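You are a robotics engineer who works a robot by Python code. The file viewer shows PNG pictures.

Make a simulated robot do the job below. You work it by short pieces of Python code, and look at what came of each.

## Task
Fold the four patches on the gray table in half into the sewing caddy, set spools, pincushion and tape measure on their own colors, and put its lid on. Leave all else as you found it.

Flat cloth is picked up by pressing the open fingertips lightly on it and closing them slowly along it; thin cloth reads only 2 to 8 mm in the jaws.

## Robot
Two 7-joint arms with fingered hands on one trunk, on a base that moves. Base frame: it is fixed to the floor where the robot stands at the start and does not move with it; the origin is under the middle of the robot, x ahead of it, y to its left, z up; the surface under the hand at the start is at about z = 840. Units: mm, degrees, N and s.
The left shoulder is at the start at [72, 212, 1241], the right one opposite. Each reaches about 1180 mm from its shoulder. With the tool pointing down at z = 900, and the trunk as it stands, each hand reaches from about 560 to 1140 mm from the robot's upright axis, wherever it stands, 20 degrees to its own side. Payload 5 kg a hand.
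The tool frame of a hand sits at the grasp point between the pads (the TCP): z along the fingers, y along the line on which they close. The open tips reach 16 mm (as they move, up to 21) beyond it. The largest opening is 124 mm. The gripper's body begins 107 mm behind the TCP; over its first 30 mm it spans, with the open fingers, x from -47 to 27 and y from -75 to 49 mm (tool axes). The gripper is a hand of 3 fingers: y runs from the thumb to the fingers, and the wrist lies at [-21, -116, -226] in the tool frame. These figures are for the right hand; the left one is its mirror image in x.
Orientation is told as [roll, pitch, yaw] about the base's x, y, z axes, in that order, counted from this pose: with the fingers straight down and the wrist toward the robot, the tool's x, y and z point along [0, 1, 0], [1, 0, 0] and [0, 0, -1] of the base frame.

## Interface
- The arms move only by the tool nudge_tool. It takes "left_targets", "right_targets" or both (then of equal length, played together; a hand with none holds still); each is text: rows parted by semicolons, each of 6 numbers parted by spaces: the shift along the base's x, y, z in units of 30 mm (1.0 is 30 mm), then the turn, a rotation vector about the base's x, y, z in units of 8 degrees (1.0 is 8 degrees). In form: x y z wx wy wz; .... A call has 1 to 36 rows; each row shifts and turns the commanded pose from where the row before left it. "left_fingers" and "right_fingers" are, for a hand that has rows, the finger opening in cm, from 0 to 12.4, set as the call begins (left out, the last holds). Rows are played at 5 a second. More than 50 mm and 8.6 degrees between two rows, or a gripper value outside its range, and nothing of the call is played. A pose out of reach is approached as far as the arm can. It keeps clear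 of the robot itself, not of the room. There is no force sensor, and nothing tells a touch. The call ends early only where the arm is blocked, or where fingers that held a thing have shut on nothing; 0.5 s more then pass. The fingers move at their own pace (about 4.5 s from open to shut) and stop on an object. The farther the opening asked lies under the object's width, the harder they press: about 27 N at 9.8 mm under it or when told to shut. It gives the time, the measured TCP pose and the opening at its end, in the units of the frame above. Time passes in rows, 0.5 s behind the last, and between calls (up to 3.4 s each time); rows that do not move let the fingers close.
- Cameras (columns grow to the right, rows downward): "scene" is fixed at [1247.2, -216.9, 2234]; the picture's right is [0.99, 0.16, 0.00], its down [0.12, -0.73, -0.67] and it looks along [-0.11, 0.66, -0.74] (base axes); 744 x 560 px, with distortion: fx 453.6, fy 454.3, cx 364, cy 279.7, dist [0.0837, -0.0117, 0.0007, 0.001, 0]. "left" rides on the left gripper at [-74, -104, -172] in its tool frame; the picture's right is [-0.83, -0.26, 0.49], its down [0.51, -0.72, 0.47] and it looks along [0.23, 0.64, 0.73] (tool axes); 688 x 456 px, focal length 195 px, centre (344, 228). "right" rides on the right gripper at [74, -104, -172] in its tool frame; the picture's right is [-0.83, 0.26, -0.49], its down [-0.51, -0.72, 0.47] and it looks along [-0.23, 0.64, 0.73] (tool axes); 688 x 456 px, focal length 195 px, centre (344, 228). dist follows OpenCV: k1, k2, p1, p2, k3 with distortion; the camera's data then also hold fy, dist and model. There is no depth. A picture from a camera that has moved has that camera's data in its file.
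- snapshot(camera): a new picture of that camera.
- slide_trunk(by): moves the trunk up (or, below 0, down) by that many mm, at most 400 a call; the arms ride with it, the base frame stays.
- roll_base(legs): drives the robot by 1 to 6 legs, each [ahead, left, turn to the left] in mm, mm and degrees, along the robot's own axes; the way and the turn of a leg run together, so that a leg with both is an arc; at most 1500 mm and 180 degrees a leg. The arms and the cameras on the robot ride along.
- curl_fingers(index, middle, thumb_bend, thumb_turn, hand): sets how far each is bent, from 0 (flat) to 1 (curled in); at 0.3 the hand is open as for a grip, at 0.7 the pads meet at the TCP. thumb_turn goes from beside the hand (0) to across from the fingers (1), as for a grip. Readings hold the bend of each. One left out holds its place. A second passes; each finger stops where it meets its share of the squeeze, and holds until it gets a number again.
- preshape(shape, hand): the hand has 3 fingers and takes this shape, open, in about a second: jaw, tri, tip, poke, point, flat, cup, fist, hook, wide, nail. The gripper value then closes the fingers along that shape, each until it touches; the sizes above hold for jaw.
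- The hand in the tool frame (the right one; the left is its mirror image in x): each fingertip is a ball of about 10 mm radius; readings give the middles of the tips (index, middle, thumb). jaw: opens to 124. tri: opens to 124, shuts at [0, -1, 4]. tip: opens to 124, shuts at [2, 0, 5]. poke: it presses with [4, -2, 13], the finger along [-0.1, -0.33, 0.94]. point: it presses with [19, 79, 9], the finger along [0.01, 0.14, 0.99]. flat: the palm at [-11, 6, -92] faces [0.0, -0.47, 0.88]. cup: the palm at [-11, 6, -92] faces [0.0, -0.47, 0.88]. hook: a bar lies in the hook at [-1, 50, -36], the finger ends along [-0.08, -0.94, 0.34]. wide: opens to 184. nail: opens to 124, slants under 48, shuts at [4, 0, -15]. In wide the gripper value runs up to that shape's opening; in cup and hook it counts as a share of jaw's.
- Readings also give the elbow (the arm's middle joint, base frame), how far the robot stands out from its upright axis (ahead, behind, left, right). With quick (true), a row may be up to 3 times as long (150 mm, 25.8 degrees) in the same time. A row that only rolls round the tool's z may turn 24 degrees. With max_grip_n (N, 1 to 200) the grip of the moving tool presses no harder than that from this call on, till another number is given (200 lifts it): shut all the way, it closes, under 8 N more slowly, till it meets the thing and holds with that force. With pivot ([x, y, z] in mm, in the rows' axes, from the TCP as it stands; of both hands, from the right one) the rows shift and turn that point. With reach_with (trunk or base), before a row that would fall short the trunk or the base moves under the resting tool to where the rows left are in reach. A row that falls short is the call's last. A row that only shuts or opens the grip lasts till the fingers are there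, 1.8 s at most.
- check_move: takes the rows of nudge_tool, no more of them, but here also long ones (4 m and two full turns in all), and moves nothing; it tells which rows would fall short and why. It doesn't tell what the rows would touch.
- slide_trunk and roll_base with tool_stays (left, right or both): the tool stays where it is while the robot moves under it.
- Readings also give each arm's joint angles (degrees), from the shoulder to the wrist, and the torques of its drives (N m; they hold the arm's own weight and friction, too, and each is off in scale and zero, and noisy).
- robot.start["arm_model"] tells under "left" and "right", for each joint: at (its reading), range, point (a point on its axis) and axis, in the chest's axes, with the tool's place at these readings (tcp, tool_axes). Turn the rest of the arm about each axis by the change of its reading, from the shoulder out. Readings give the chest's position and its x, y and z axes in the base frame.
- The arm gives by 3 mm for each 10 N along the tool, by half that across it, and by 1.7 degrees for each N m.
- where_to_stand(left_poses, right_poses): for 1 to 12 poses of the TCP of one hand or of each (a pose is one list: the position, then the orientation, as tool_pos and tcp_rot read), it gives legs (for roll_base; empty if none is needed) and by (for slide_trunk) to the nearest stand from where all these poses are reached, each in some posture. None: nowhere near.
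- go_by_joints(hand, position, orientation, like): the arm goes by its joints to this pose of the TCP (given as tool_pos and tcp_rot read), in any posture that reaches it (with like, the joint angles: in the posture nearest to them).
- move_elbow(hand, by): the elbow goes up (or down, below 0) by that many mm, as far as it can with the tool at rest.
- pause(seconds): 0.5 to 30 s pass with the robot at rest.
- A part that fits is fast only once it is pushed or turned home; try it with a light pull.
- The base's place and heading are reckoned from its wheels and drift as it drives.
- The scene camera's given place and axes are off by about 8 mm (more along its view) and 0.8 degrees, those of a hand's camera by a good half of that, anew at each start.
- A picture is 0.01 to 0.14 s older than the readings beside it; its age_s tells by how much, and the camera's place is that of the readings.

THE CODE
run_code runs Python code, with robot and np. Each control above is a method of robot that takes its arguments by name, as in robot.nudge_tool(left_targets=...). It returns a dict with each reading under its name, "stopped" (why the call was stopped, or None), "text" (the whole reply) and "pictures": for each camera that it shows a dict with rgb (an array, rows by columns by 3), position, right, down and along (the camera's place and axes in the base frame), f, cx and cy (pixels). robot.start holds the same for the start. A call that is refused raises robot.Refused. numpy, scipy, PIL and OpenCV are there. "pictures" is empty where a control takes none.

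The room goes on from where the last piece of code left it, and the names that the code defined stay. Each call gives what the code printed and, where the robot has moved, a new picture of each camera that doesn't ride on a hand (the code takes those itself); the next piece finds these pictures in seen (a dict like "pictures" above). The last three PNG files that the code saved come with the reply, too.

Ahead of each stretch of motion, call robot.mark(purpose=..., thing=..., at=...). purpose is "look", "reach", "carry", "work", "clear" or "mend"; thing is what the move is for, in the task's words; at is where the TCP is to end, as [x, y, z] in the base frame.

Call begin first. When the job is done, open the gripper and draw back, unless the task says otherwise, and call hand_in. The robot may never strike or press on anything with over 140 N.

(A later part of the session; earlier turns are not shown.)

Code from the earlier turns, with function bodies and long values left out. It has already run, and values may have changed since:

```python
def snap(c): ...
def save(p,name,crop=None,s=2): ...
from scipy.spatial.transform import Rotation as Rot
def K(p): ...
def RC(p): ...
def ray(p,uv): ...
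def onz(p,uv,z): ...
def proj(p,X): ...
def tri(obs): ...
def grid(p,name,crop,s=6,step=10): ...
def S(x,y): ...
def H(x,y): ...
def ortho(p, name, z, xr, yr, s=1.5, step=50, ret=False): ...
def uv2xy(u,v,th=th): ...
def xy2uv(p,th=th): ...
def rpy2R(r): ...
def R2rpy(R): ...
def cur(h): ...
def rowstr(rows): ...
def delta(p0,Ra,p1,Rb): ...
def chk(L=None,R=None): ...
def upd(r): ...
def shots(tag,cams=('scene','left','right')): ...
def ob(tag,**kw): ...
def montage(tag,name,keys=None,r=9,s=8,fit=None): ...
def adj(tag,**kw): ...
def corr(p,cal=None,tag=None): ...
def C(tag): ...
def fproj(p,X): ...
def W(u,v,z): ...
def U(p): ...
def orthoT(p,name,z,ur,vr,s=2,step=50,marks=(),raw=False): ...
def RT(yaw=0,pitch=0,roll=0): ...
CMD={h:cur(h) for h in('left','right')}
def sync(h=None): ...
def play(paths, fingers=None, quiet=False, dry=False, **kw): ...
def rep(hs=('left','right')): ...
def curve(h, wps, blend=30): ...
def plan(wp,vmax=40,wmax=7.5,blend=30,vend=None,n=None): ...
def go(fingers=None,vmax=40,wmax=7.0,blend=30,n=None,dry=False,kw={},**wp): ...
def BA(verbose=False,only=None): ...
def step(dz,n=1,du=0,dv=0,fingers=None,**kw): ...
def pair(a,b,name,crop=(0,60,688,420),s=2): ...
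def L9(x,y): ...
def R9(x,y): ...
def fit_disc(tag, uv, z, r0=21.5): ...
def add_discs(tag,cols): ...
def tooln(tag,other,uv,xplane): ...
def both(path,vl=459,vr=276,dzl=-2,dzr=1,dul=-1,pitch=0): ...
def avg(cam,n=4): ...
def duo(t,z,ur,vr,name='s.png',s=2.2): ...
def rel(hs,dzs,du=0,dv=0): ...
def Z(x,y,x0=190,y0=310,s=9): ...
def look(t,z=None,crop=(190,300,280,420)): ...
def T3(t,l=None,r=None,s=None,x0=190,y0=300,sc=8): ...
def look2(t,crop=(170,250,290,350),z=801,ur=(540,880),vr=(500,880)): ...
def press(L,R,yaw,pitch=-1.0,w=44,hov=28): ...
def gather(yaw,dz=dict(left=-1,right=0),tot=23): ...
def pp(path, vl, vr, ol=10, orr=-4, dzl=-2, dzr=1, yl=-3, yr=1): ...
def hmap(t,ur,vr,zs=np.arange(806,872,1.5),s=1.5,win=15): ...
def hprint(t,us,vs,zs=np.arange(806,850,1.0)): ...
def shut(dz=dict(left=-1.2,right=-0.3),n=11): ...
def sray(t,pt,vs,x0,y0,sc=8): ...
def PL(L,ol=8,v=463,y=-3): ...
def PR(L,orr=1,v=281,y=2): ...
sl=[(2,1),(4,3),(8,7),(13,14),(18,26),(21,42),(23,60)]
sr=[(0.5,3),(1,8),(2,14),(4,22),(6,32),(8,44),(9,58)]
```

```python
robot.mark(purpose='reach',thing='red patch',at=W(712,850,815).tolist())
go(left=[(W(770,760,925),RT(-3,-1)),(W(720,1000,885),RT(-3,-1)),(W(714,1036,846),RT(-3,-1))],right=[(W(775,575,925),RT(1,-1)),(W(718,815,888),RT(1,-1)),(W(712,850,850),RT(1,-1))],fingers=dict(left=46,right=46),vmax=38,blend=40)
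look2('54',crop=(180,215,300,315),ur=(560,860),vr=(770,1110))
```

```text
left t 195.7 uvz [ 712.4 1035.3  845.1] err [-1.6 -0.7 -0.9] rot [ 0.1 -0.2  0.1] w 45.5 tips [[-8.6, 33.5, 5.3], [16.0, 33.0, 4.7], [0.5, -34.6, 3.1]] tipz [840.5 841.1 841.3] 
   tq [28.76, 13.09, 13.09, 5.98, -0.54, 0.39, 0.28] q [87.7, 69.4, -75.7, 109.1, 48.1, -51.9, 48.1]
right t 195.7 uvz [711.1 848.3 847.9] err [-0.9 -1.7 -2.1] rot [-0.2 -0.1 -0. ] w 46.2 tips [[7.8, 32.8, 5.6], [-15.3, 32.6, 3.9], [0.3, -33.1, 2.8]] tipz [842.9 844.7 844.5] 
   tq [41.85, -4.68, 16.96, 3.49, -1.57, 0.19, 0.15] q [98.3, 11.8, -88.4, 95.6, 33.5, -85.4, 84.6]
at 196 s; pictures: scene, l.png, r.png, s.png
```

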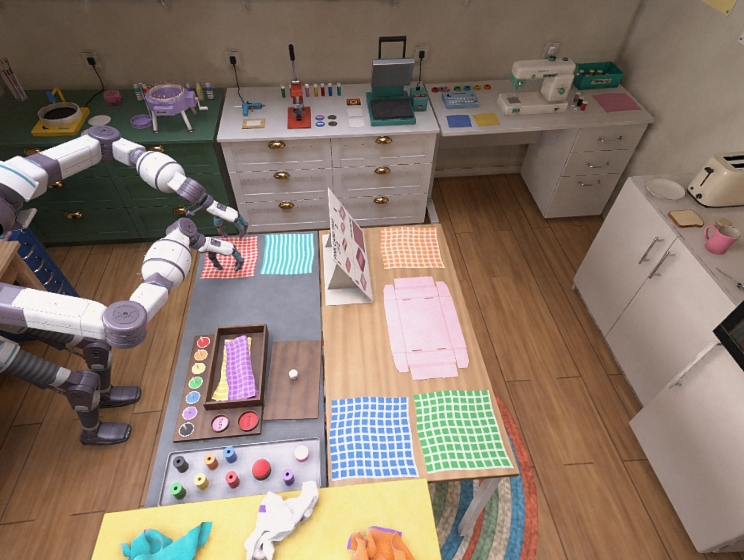

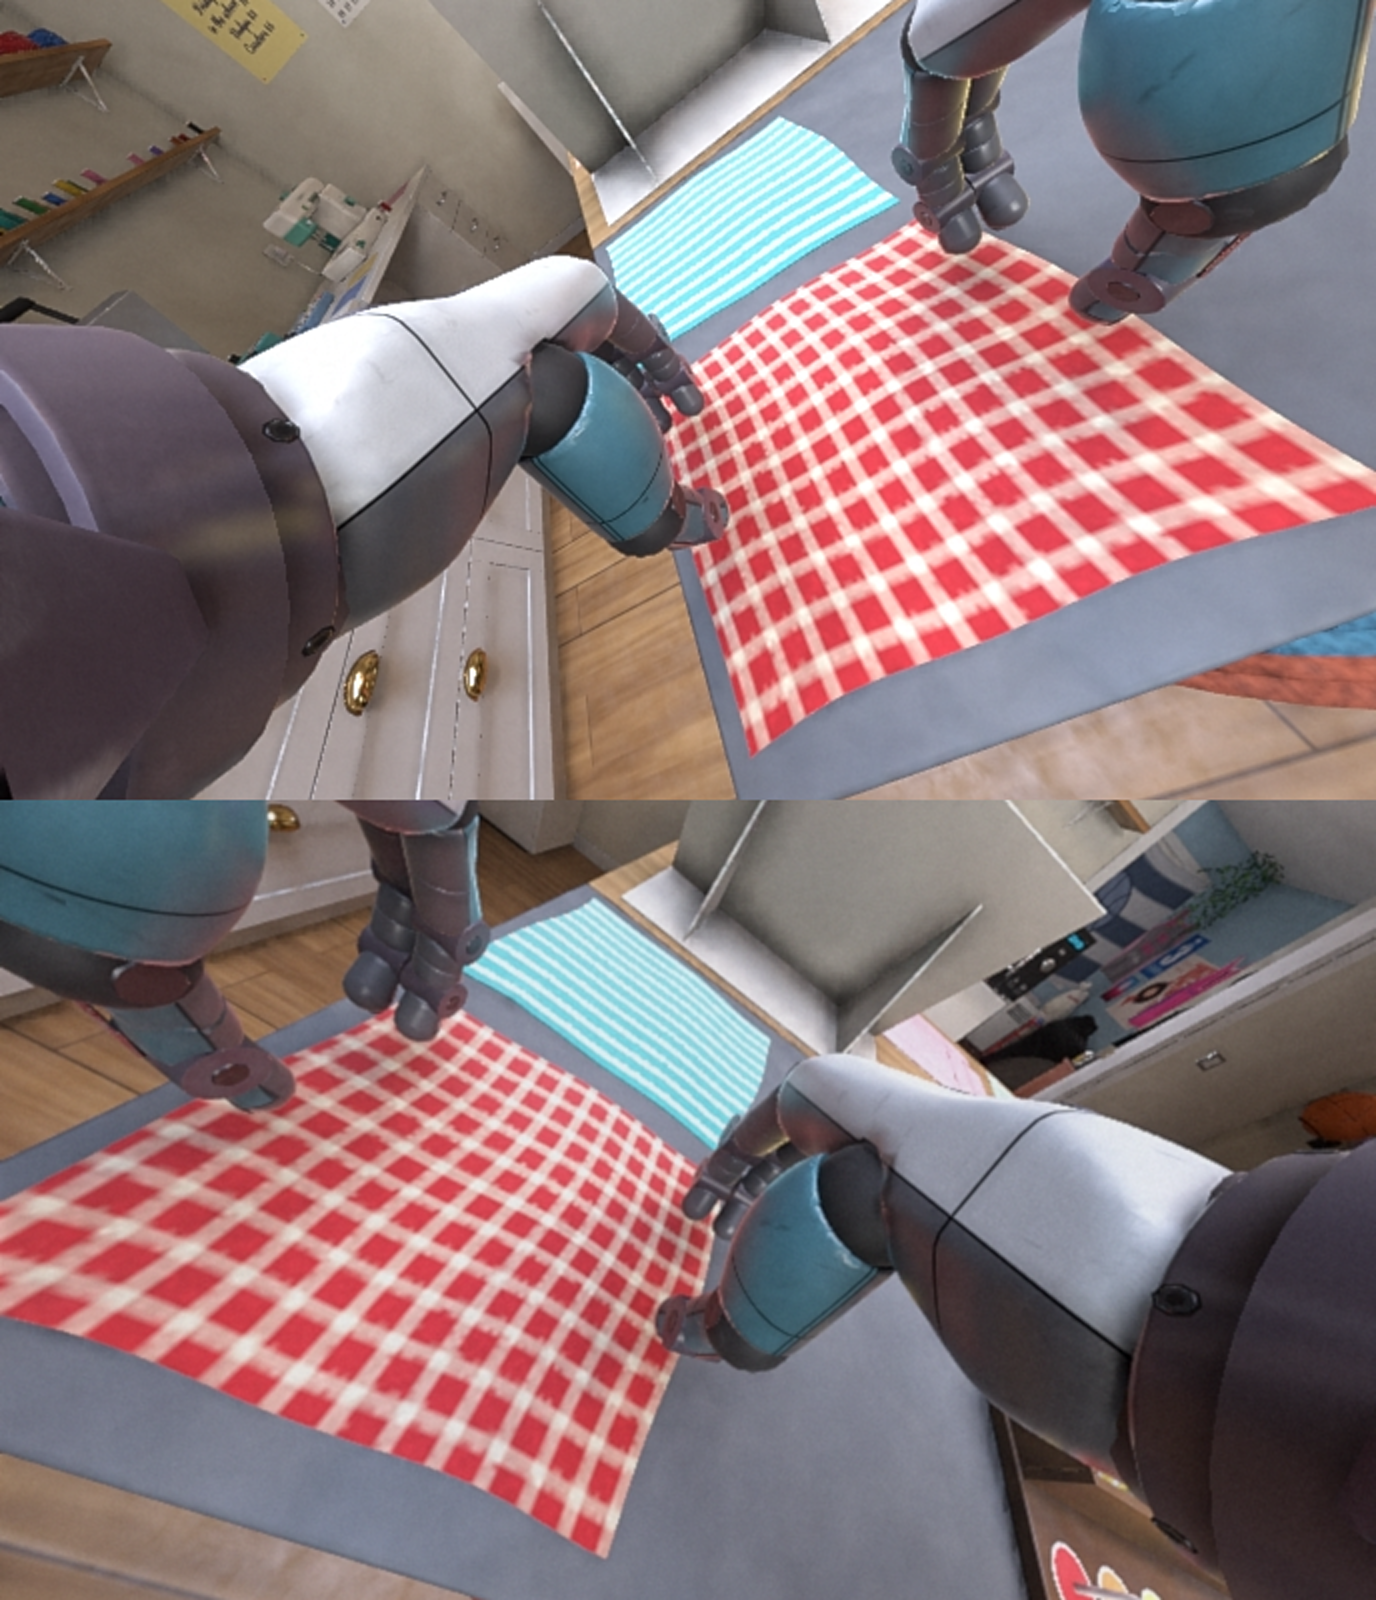

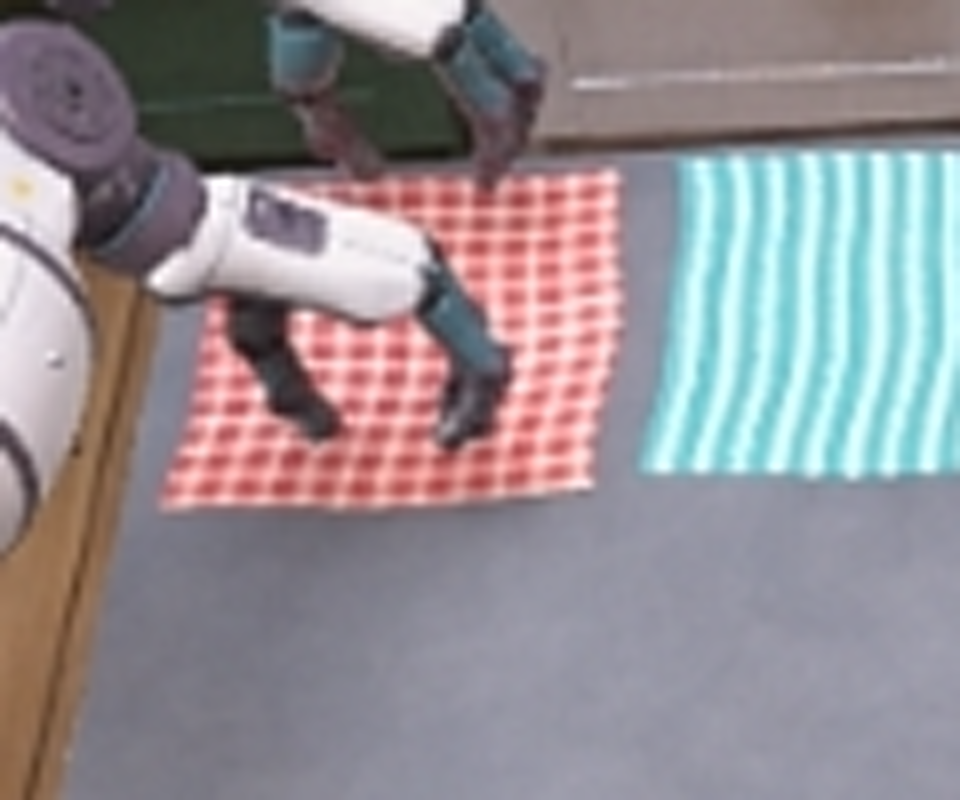

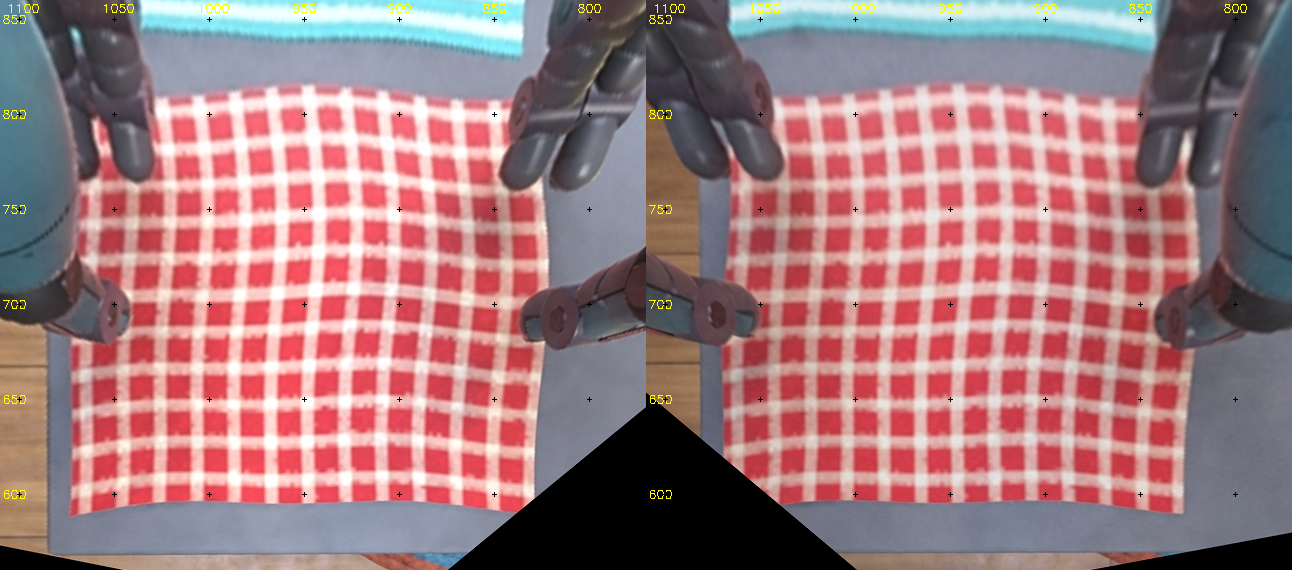

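```python
robot.mark(purpose='reach',thing='red patch',at=W(713,852,815).tolist())
go(left=[(W(714.5,1039,808),RT(-3,-1))],right=[(W(713,853,814.5),RT(1,-1))],vmax=10)
```

```text
left t 197.3 uvz [ 712.5 1037.5  813.9] err [-2.  -1.5  5.9] rot [0.1 0.1 0.1] w 45.8 tips [[-8.6, 33.5, 5.3], [16.0, 33.0, 4.7], [1.0, -32.6, 3.1]] tipz [809.1 809.7 810.3] 
   tq [22.32, 11.72, 7.57, 4.14, 0.05, -0.28, 0.02] q [85.1, 68.2, -76.0, 106.8, 46.1, -49.6, 48.5]
right t 197.3 uvz [711.2 850.9 819.7] err [-1.8 -2.1  5.2] rot [0.1 0.4 0.1] w 46.9 tips [[7.8, 32.8, 5.6], [-15.3, 32.6, 3.9], [-0.9, -32.4, 2.1]] tipz [814.5 816.1 817.3] 
   tq [32.56, -3.93, 9.5, 2.05, 0.15, 0.1, -0.13] q [96.5, 11.3, -89.5, 93.3, 32.3, -83.0, 84.7]
at 197 s; pictures: scene
```

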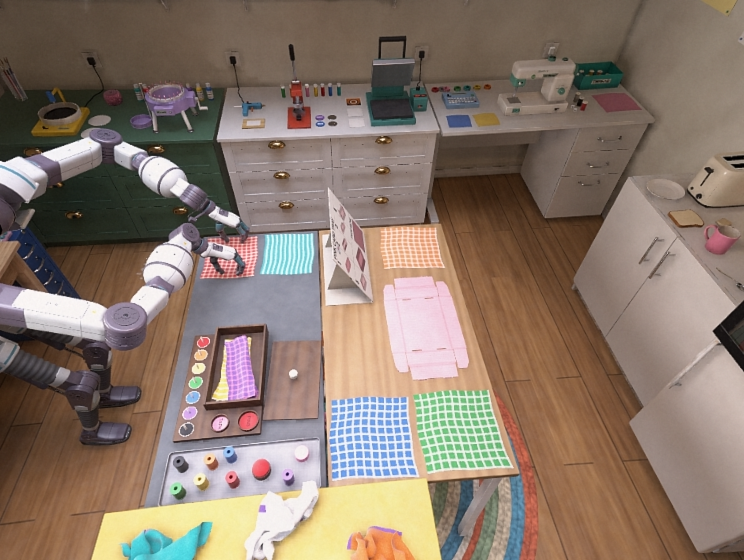

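```python
robot.mark(purpose='work',thing='red patch',at=CMD['right'][0].tolist())
shut(dict(left=-0.8,right=-0.3))
look2('55',crop=(180,215,300,315),ur=(560,860),vr=(770,1110))
```

```text
left t 203.0 uvz [ 711.1 1036.9  811.9] err [-3.8 -2.1  4.7] rot [ 0.  -0.1  0.1] w 0.0 tips [[-6.5, -4.2, 2.3], [15.4, -4.6, 1.1], [0.6, -14.8, 1.9]] tipz [809.5 810.7 809.7] 
   tq [25.35, 13.91, 9.99, 2.24, -0.9, -0.2, -0.01] q [84.9, 68.2, -76.0, 106.9, 45.7, -49.3, 49.0]
right t 203.0 uvz [707.7 853.1 820.1] err [-5.6  0.1  5.9] rot [0.2 0.5 0.1] w 0.0 tips [[7.8, -0.1, 4.0], [-15.6, 15.8, 1.1], [-3.5, -7.2, 4.3]] tipz [816.1 819.1 815.7] 
   tq [36.26, 1.55, 10.46, -2.36, -1.98, -0.79, -0.13] q [96.5, 11.2, -89.5, 93.6, 32.3, -83.1, 85.0]
at 203 s; pictures: scene, l.png, r.png, s.png
```

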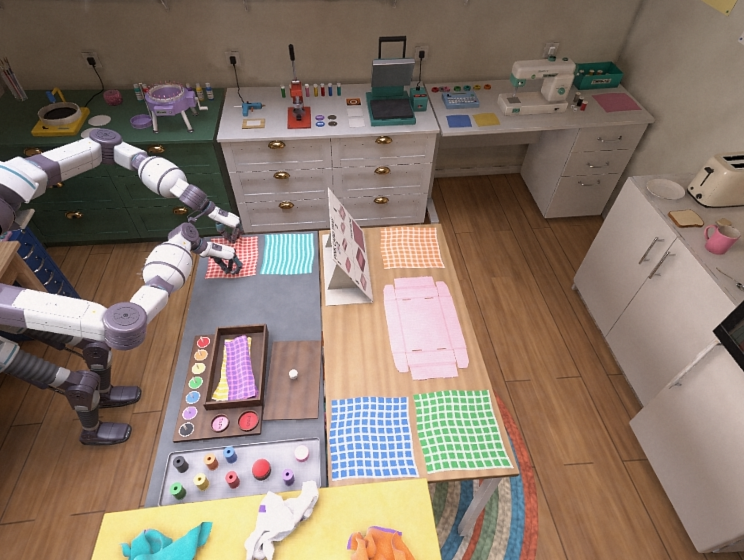

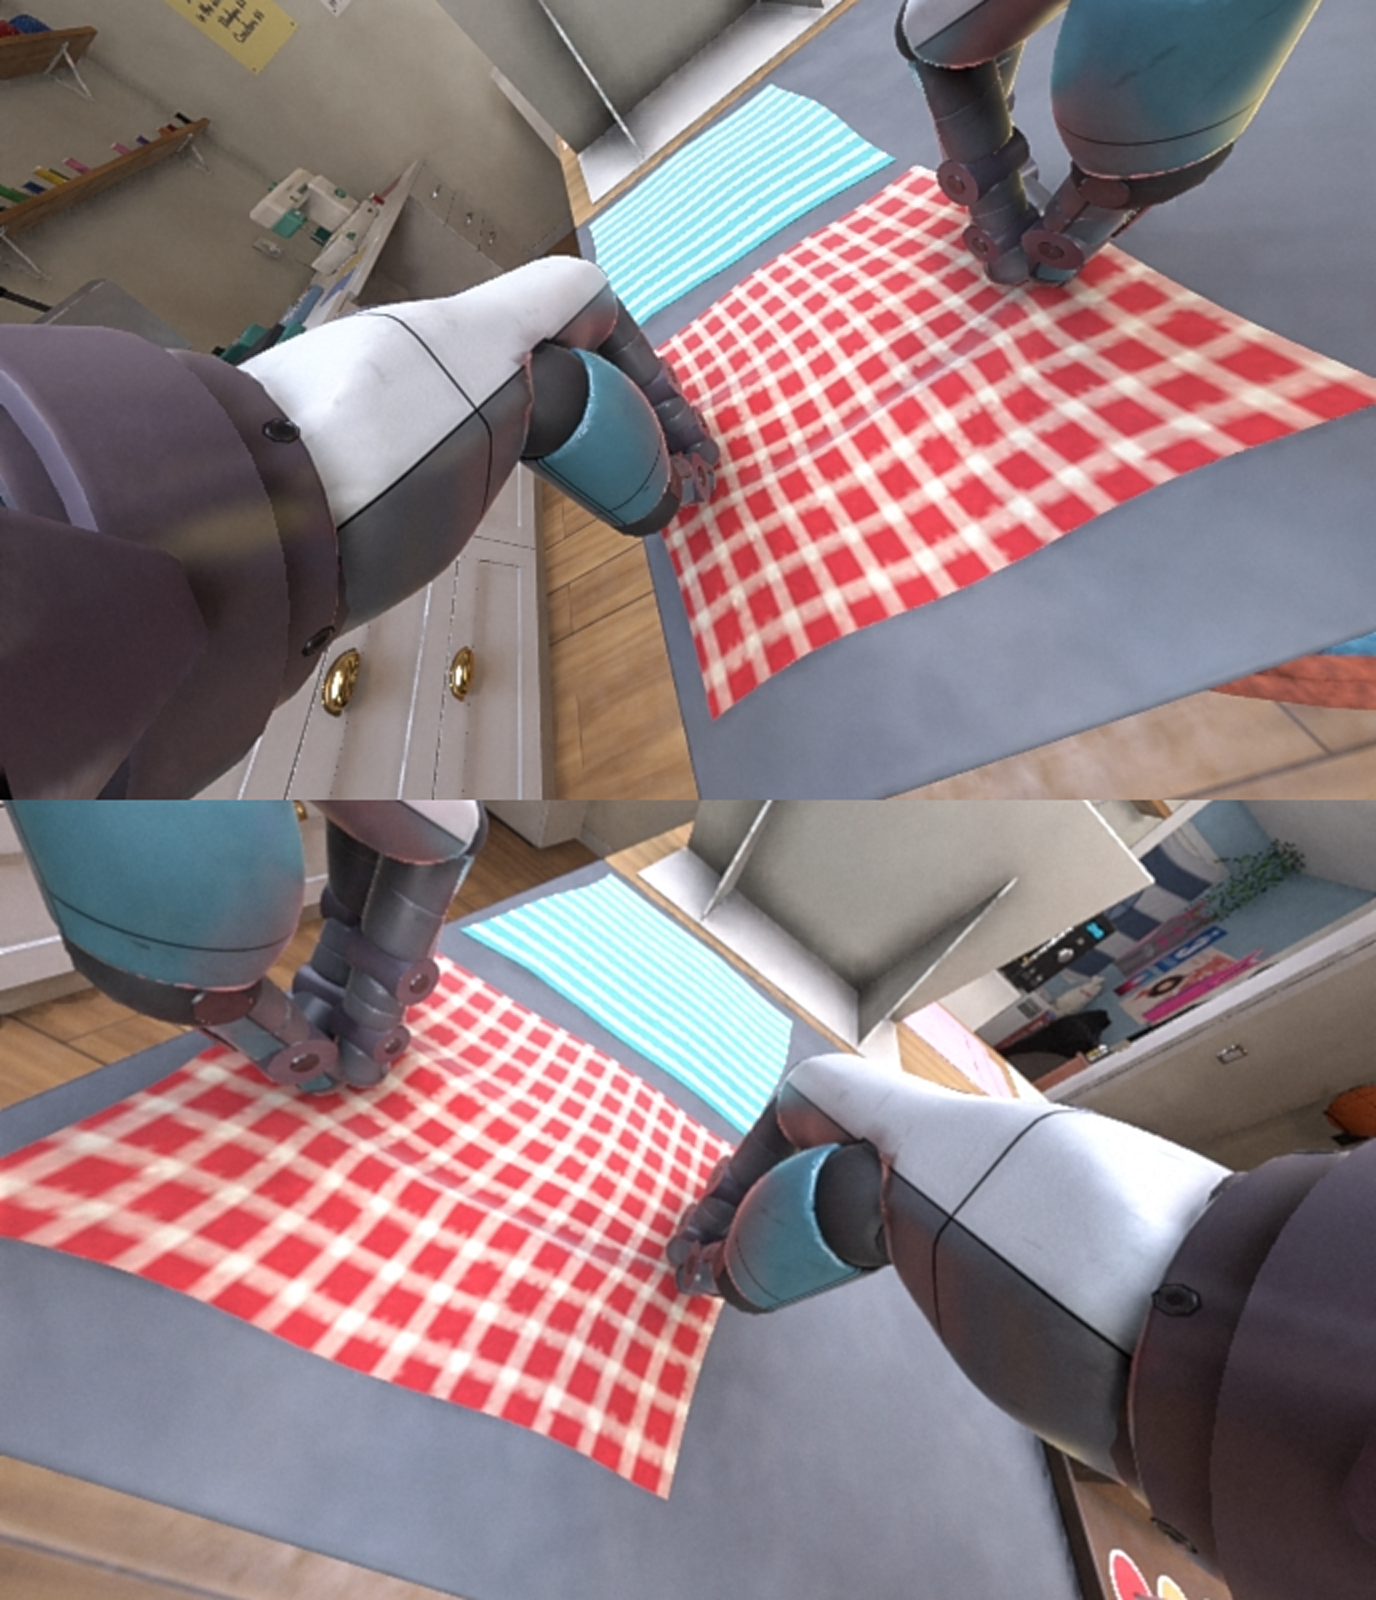

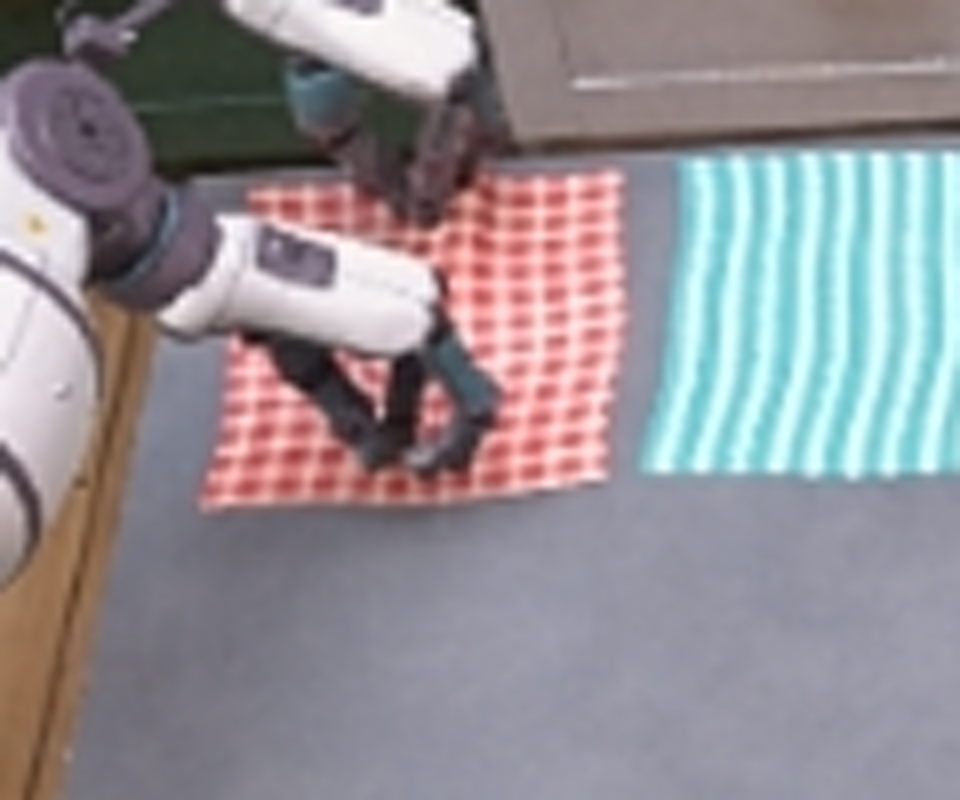

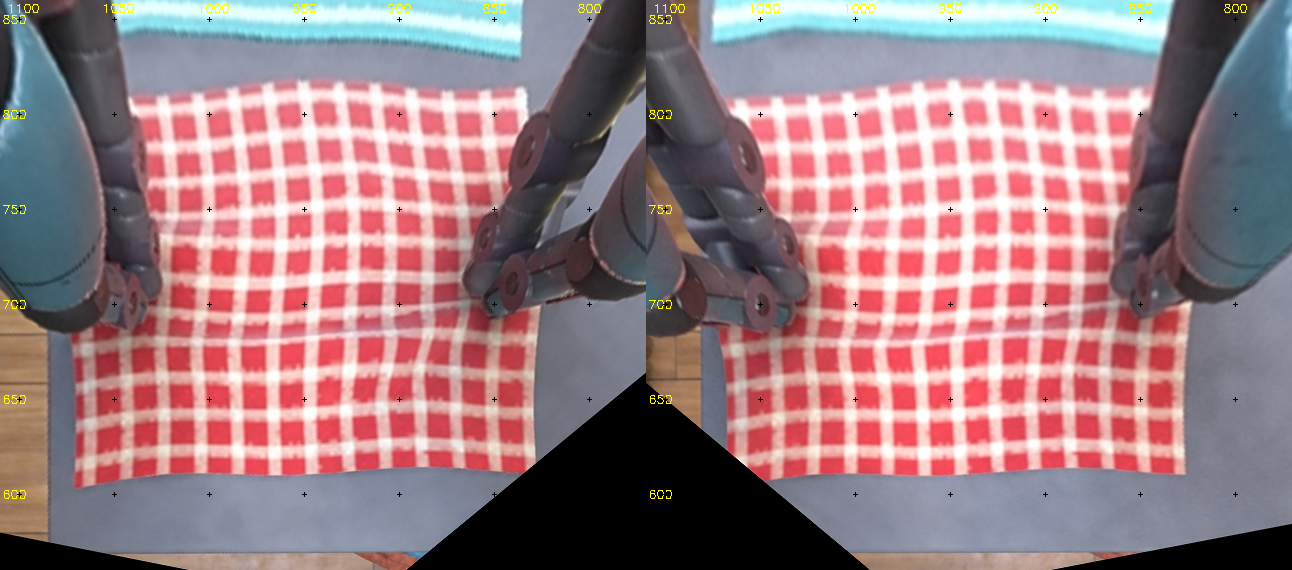

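```python
rep()
robot.mark(purpose='carry',thing='red patch',at=W(713,853,845).tolist())
play(rel(['left','right'],[6,13,21,31]))
look2('56',crop=(180,215,300,315),ur=(560,860),vr=(770,1110))
```

```text
left t 203.0 uvz [ 711.1 1036.9  811.9] err [-3.8 -2.1  4.7] rot [ 0.  -0.1  0.1] w 0.0 tips [[-6.5, -4.2, 2.3], [15.4, -4.6, 1.1], [0.6, -14.8, 1.9]] tipz [809.5 810.7 809.7] 
   tq [25.35, 13.91, 9.99, 2.24, -0.9, -0.2, -0.01] q [84.9, 68.2, -76.0, 106.9, 45.7, -49.3, 49.0]
right t 203.0 uvz [707.7 853.1 820.1] err [-5.6  0.1  5.9] rot [0.2 0.5 0.1] w 0.0 tips [[7.8, -0.1, 4.0], [-15.6, 15.8, 1.1], [-3.5, -7.2, 4.3]] tipz [816.1 819.1 815.7] 
   tq [36.26, 1.55, 10.46, -2.36, -1.98, -0.79, -0.13] q [96.5, 11.2, -89.5, 93.6, 32.3, -83.1, 85.0]
left t 204.3 uvz [ 712.9 1037.9  838.1] err [-2.  -1.1 -0.1] rot [ 0.1 -0.2  0.1] w 0.0 tips [[-8.1, -0.7, 4.0], [14.7, -2.2, 1.6], [1.1, -11.6, 1.0]] tipz [834.1 836.5 836.9] 
   tq [29.78, 13.33, 13.05, 5.11, -0.34, 0.34, 0.12] q [86.2, 69.2, -74.6, 108.6, 47.6, -51.5, 47.8]
right t 204.3 uvz [711.7 851.2 843.7] err [-1.6 -1.8 -1.5] rot [-0.   0.1  0. ] w 0.0 tips [[9.5, -2.3, 3.2], [-16.2, 17.9, 2.1], [-5.8, 3.8, 0.2]] tipz [840.5 841.9 843.6] 
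   tq [41.55, -5.78, 16.86, 3.67, -1.3, 0.19, -0.01] q [97.6, 11.5, -88.0, 95.0, 33.0, -85.1, 84.2]
at 204 s; pictures: scene, l.png, r.png, s.png
```

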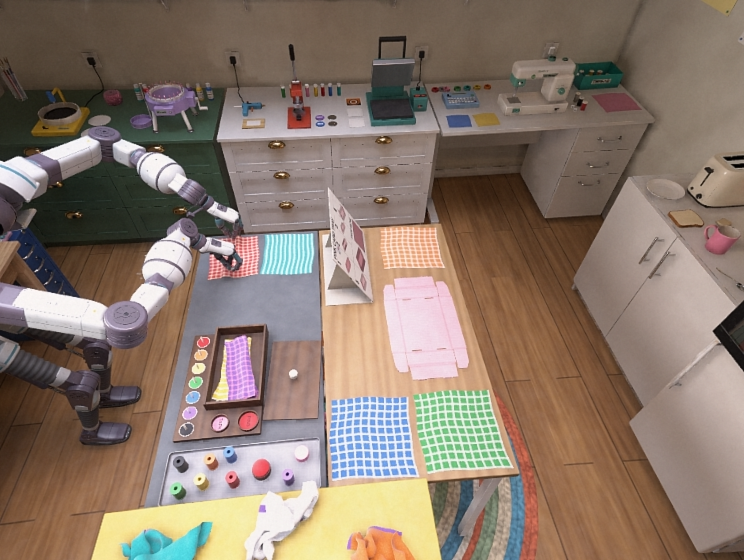

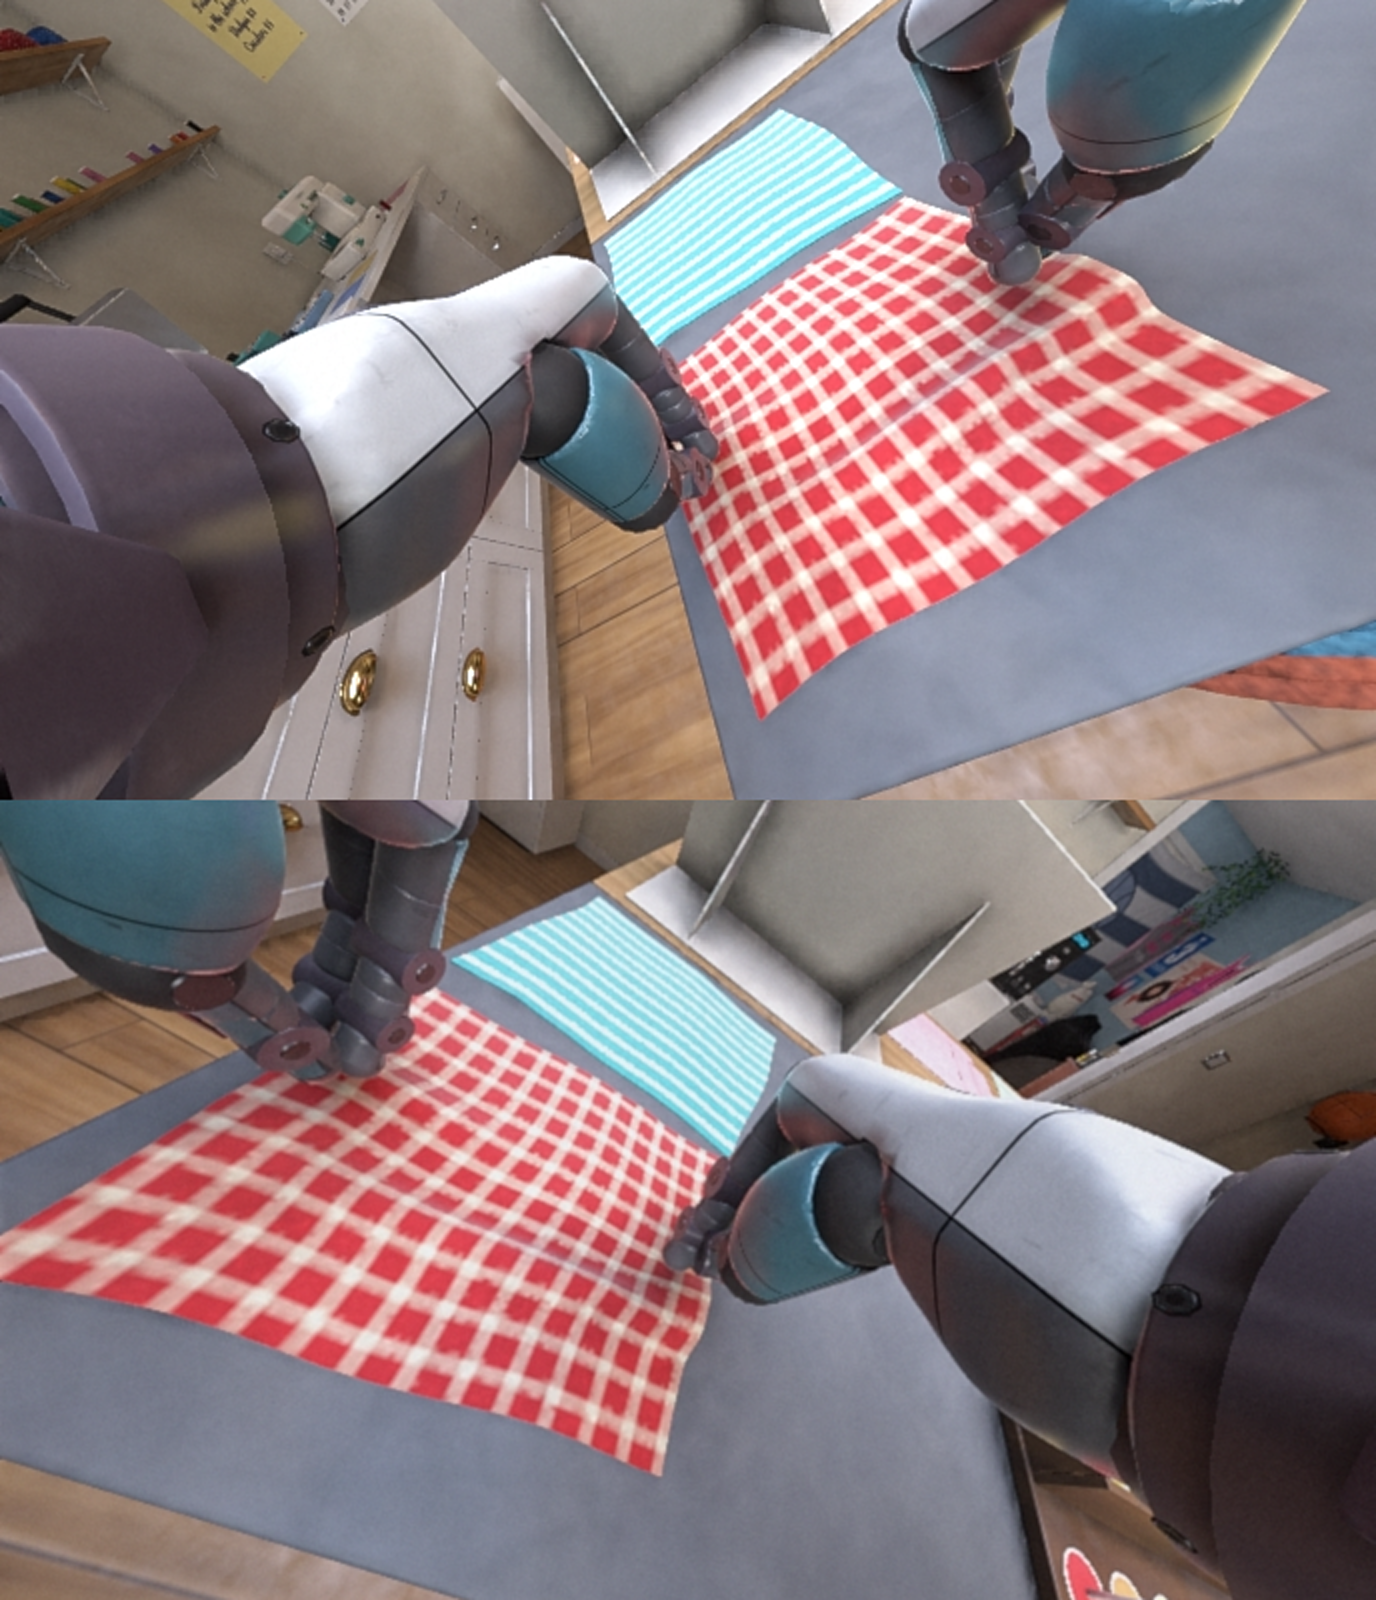

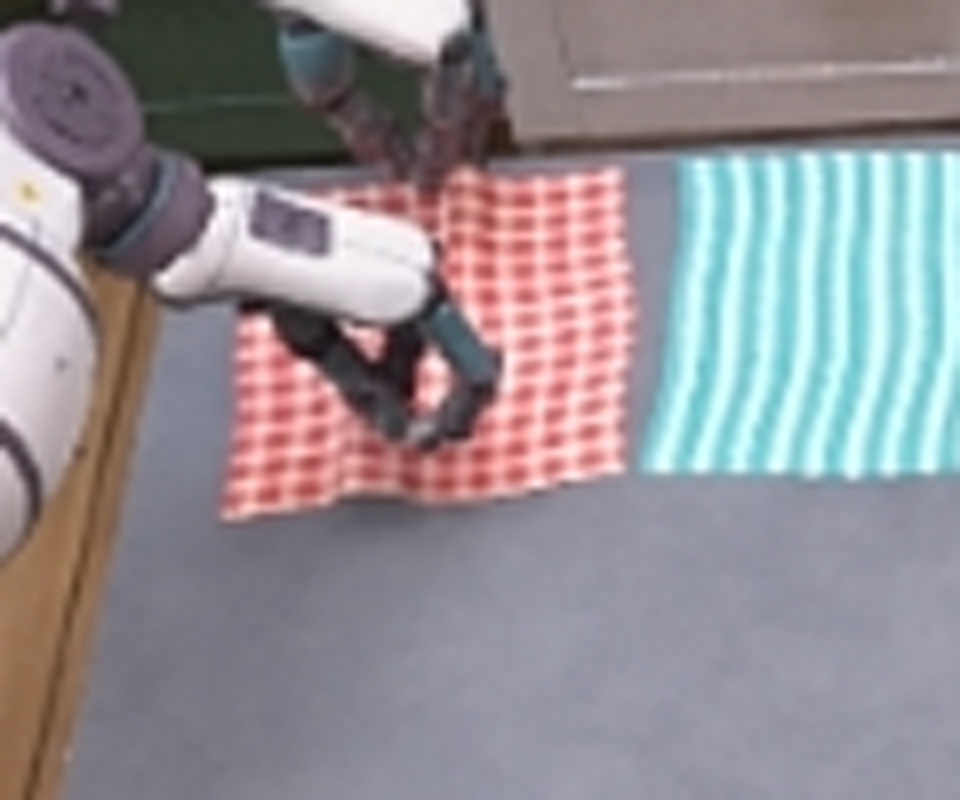

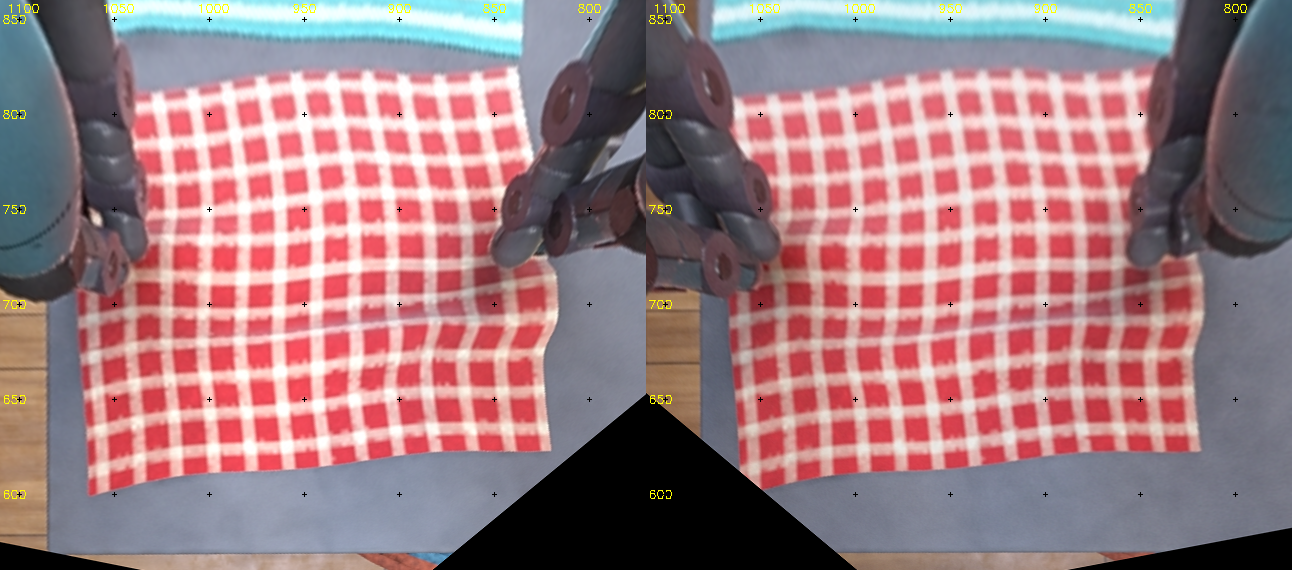

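```python
robot.mark(purpose='mend',thing='red patch',at=W(728,854,815).tolist())
def redo(tg,w,fr=[.0,.01,.02,.04,.08,.15,.27,.44,.62,.8,.93,1]):
    P={}
    for h,(p1,R1) in tg.items():
        p0=U(CMD[h][0]);R0=CMD[h][1];rv=Rot.from_matrix(R1@R0.T).as_rotvec();n=len(fr)
        P[h]=[(W(*(p0+(np.array(p1,float)-p0)*np.array([g,g,f]))),Rot.from_rotvec(rv*g).as_matrix()@R0) for i,f in enumerate(fr) for g in [min(1,(i+1)/(n-4))]]
    return play(P,{h:w for h in tg})
redo(dict(left=((720.5,1037,808.5),RT(1,-1)),right=((728.5,854,815),RT(5,-1))),56)
look2('57',crop=(180,215,300,315),ur=(560,860),vr=(770,1110))
```

```text
left t 207.2 uvz [ 717.8 1035.9  813.7] err [-2.7 -1.1  5.2] rot [0.1 0.1 0.2] w 55.6 tips [[-7.4, 37.7, 5.7], [15.5, 37.6, 4.4], [0.1, -37.9, 3.7]] tipz [808.6 809.9 809.4] 
   tq [22.36, 11.66, 6.97, 4.71, -0.02, -0.33, 0.0] q [85.1, 67.1, -75.9, 106.7, 43.5, -52.3, 53.7]
right t 207.2 uvz [726.7 852.5 819.8] err [-1.8 -1.5  4.8] rot [-0.2  0.3 -0. ] w 56.7 tips [[9.0, 37.6, 5.1], [-16.1, 38.5, 4.9], [-1.2, -39.1, 2.6]] tipz [815.1 815.4 816.7] 
   tq [35.24, -3.98, 9.95, 2.07, 0.0, -0.02, -0.12] q [96.6, 11.5, -89.1, 91.3, 32.9, -79.2, 79.9]
at 207 s; pictures: scene, l.png, r.png, s.png
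```

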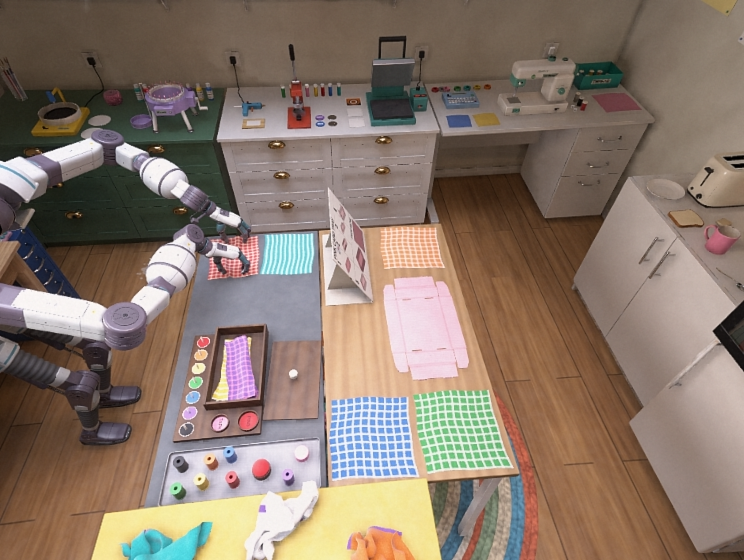

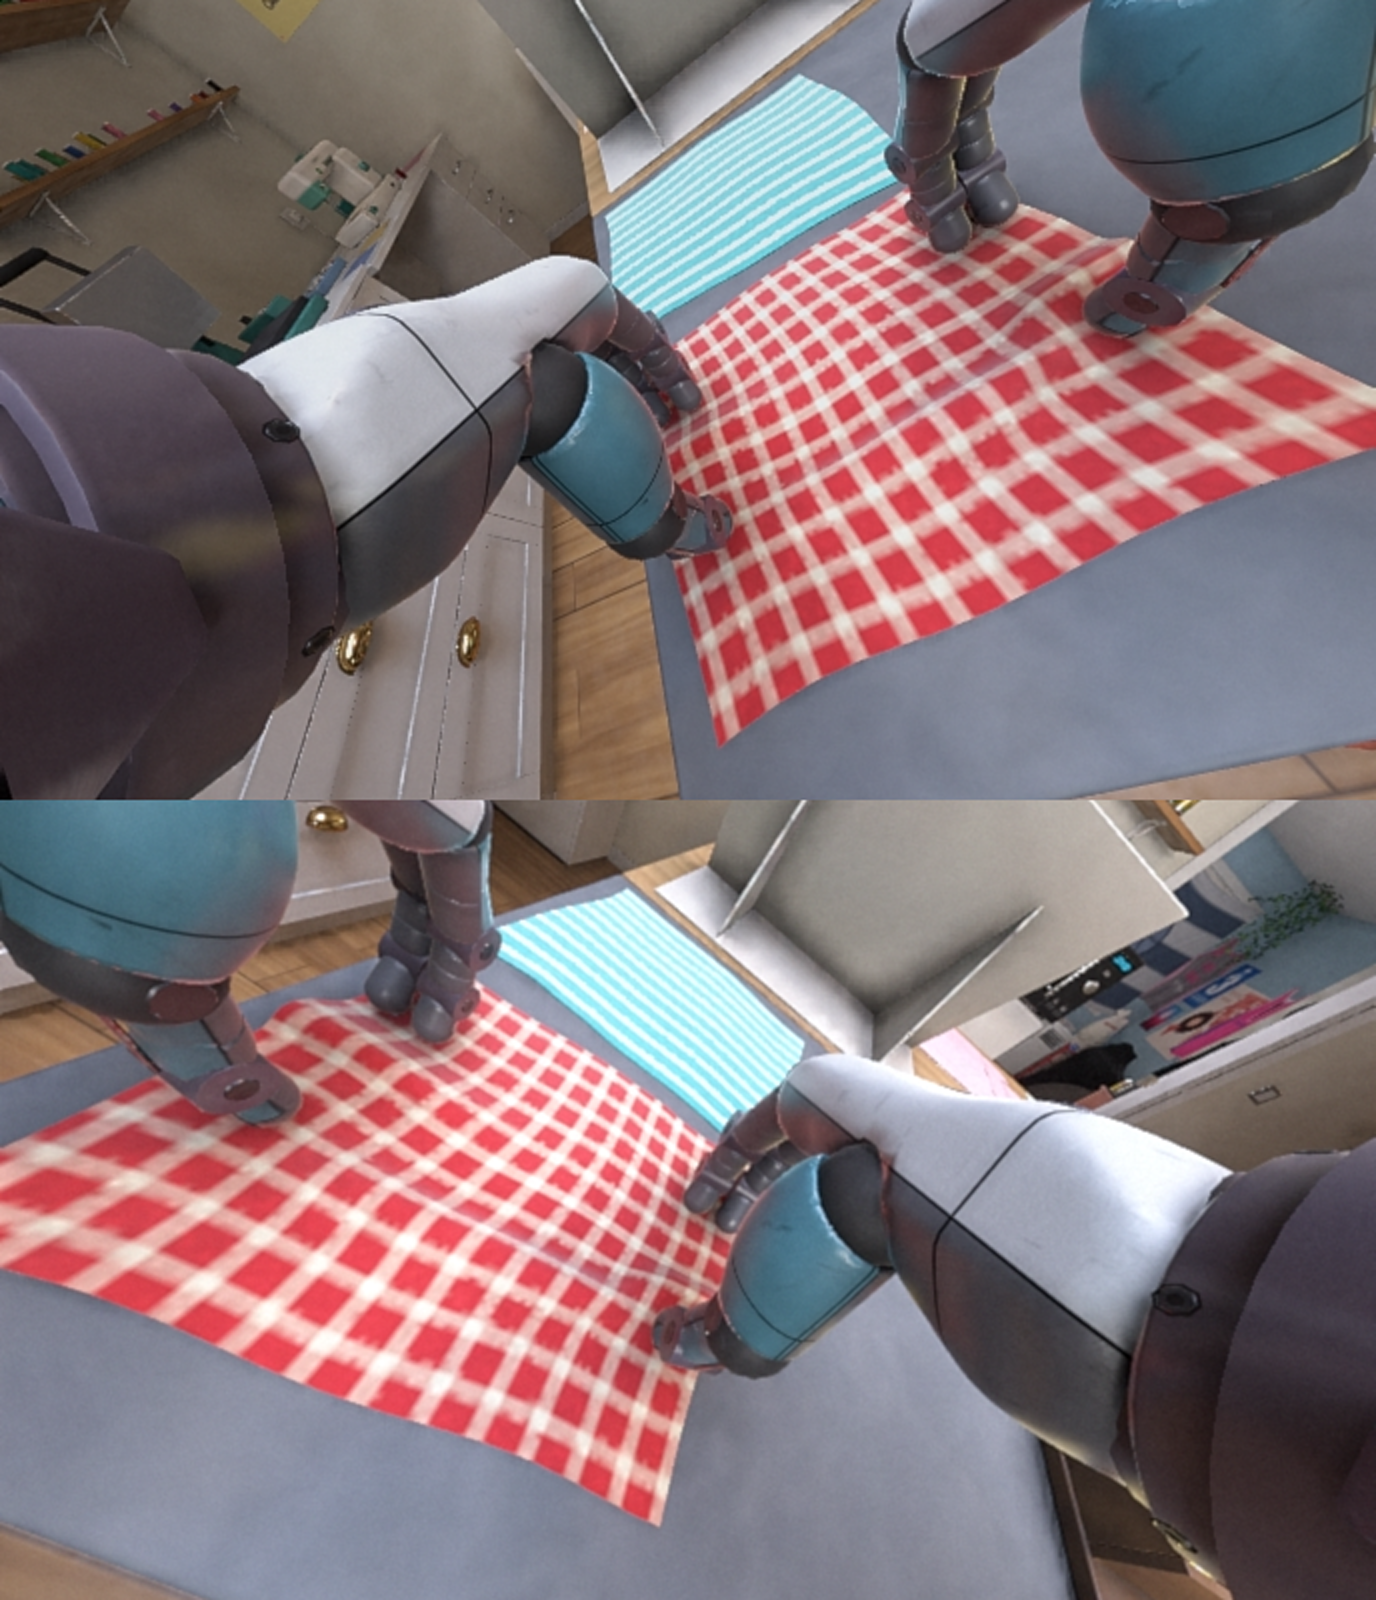

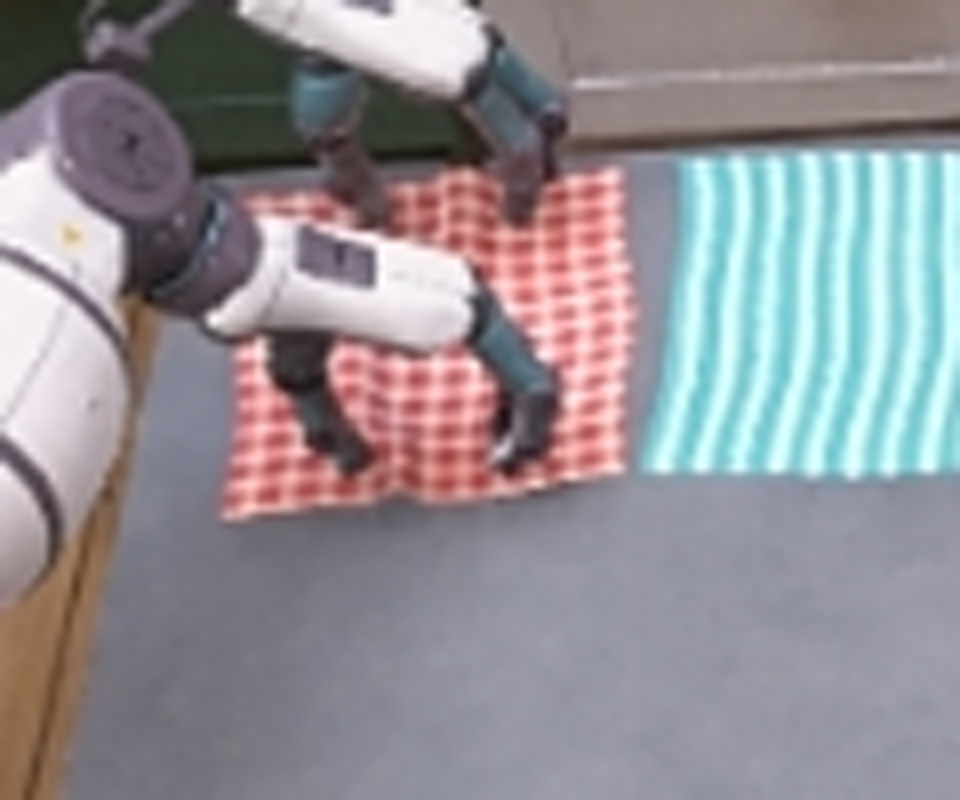

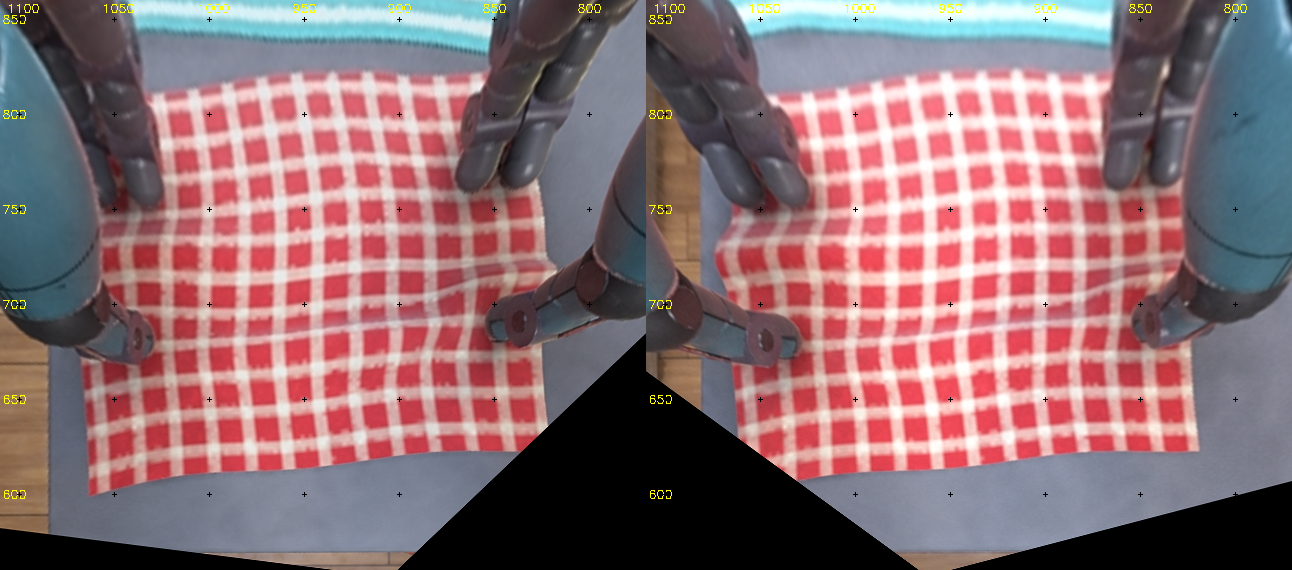

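```python
def gather2(yaw,tot,n,dz=dict(left=-1.5,right=-0.3),hs=('left','right')):
    du=[tot/n*(i+1) for i in range(n)]+[tot+.2,tot+.4]
    s=np.sin(np.radians(yaw));c=np.cos(np.radians(yaw))
    return play({h:[(CMD[h][0]+W(d*c,d*s,dz[h]*min(1,d/10)),CMD[h][1]) for d in du] for h in hs},{h:0 for h in hs})
robot.mark(purpose='work',thing='red patch',at=(CMD['right'][0]+W(28,1,0)).tolist())
gather2(3,28,11)
look2('58',crop=(180,215,300,315),ur=(560,860),vr=(770,1110))
```

```text
left t 210.3 uvz [ 743.3 1035.8  812. ] err [-5.5 -2.7  5. ] rot [-0.   0.1  0.2] w 1.8 tips [[-8.3, -10.4, 0.1], [15.2, -5.6, 0.1], [0.8, -20.6, 2.5]] tipz [811.7 811.8 809.2] 
   tq [27.08, 13.28, 10.73, 1.91, -1.28, 0.06, -0.03] q [85.8, 64.6, -75.4, 102.8, 45.0, -52.1, 51.4]
right t 210.3 uvz [753.  853.4 818.6] err [-3.9 -2.1  3.9] rot [0.1 0.4 0.1] w 20.6 tips [[7.9, -7.2, 1.2], [-15.8, 21.0, 2.1], [0.8, -23.9, 2.2]] tipz [817.4 816.7 816.2] 
   tq [39.37, -2.19, 12.84, 0.29, -1.74, 0.04, -0.05] q [97.4, 10.6, -88.7, 87.2, 34.2, -76.4, 77.7]
at 211 s; pictures: scene, l.png, r.png, s.png
```

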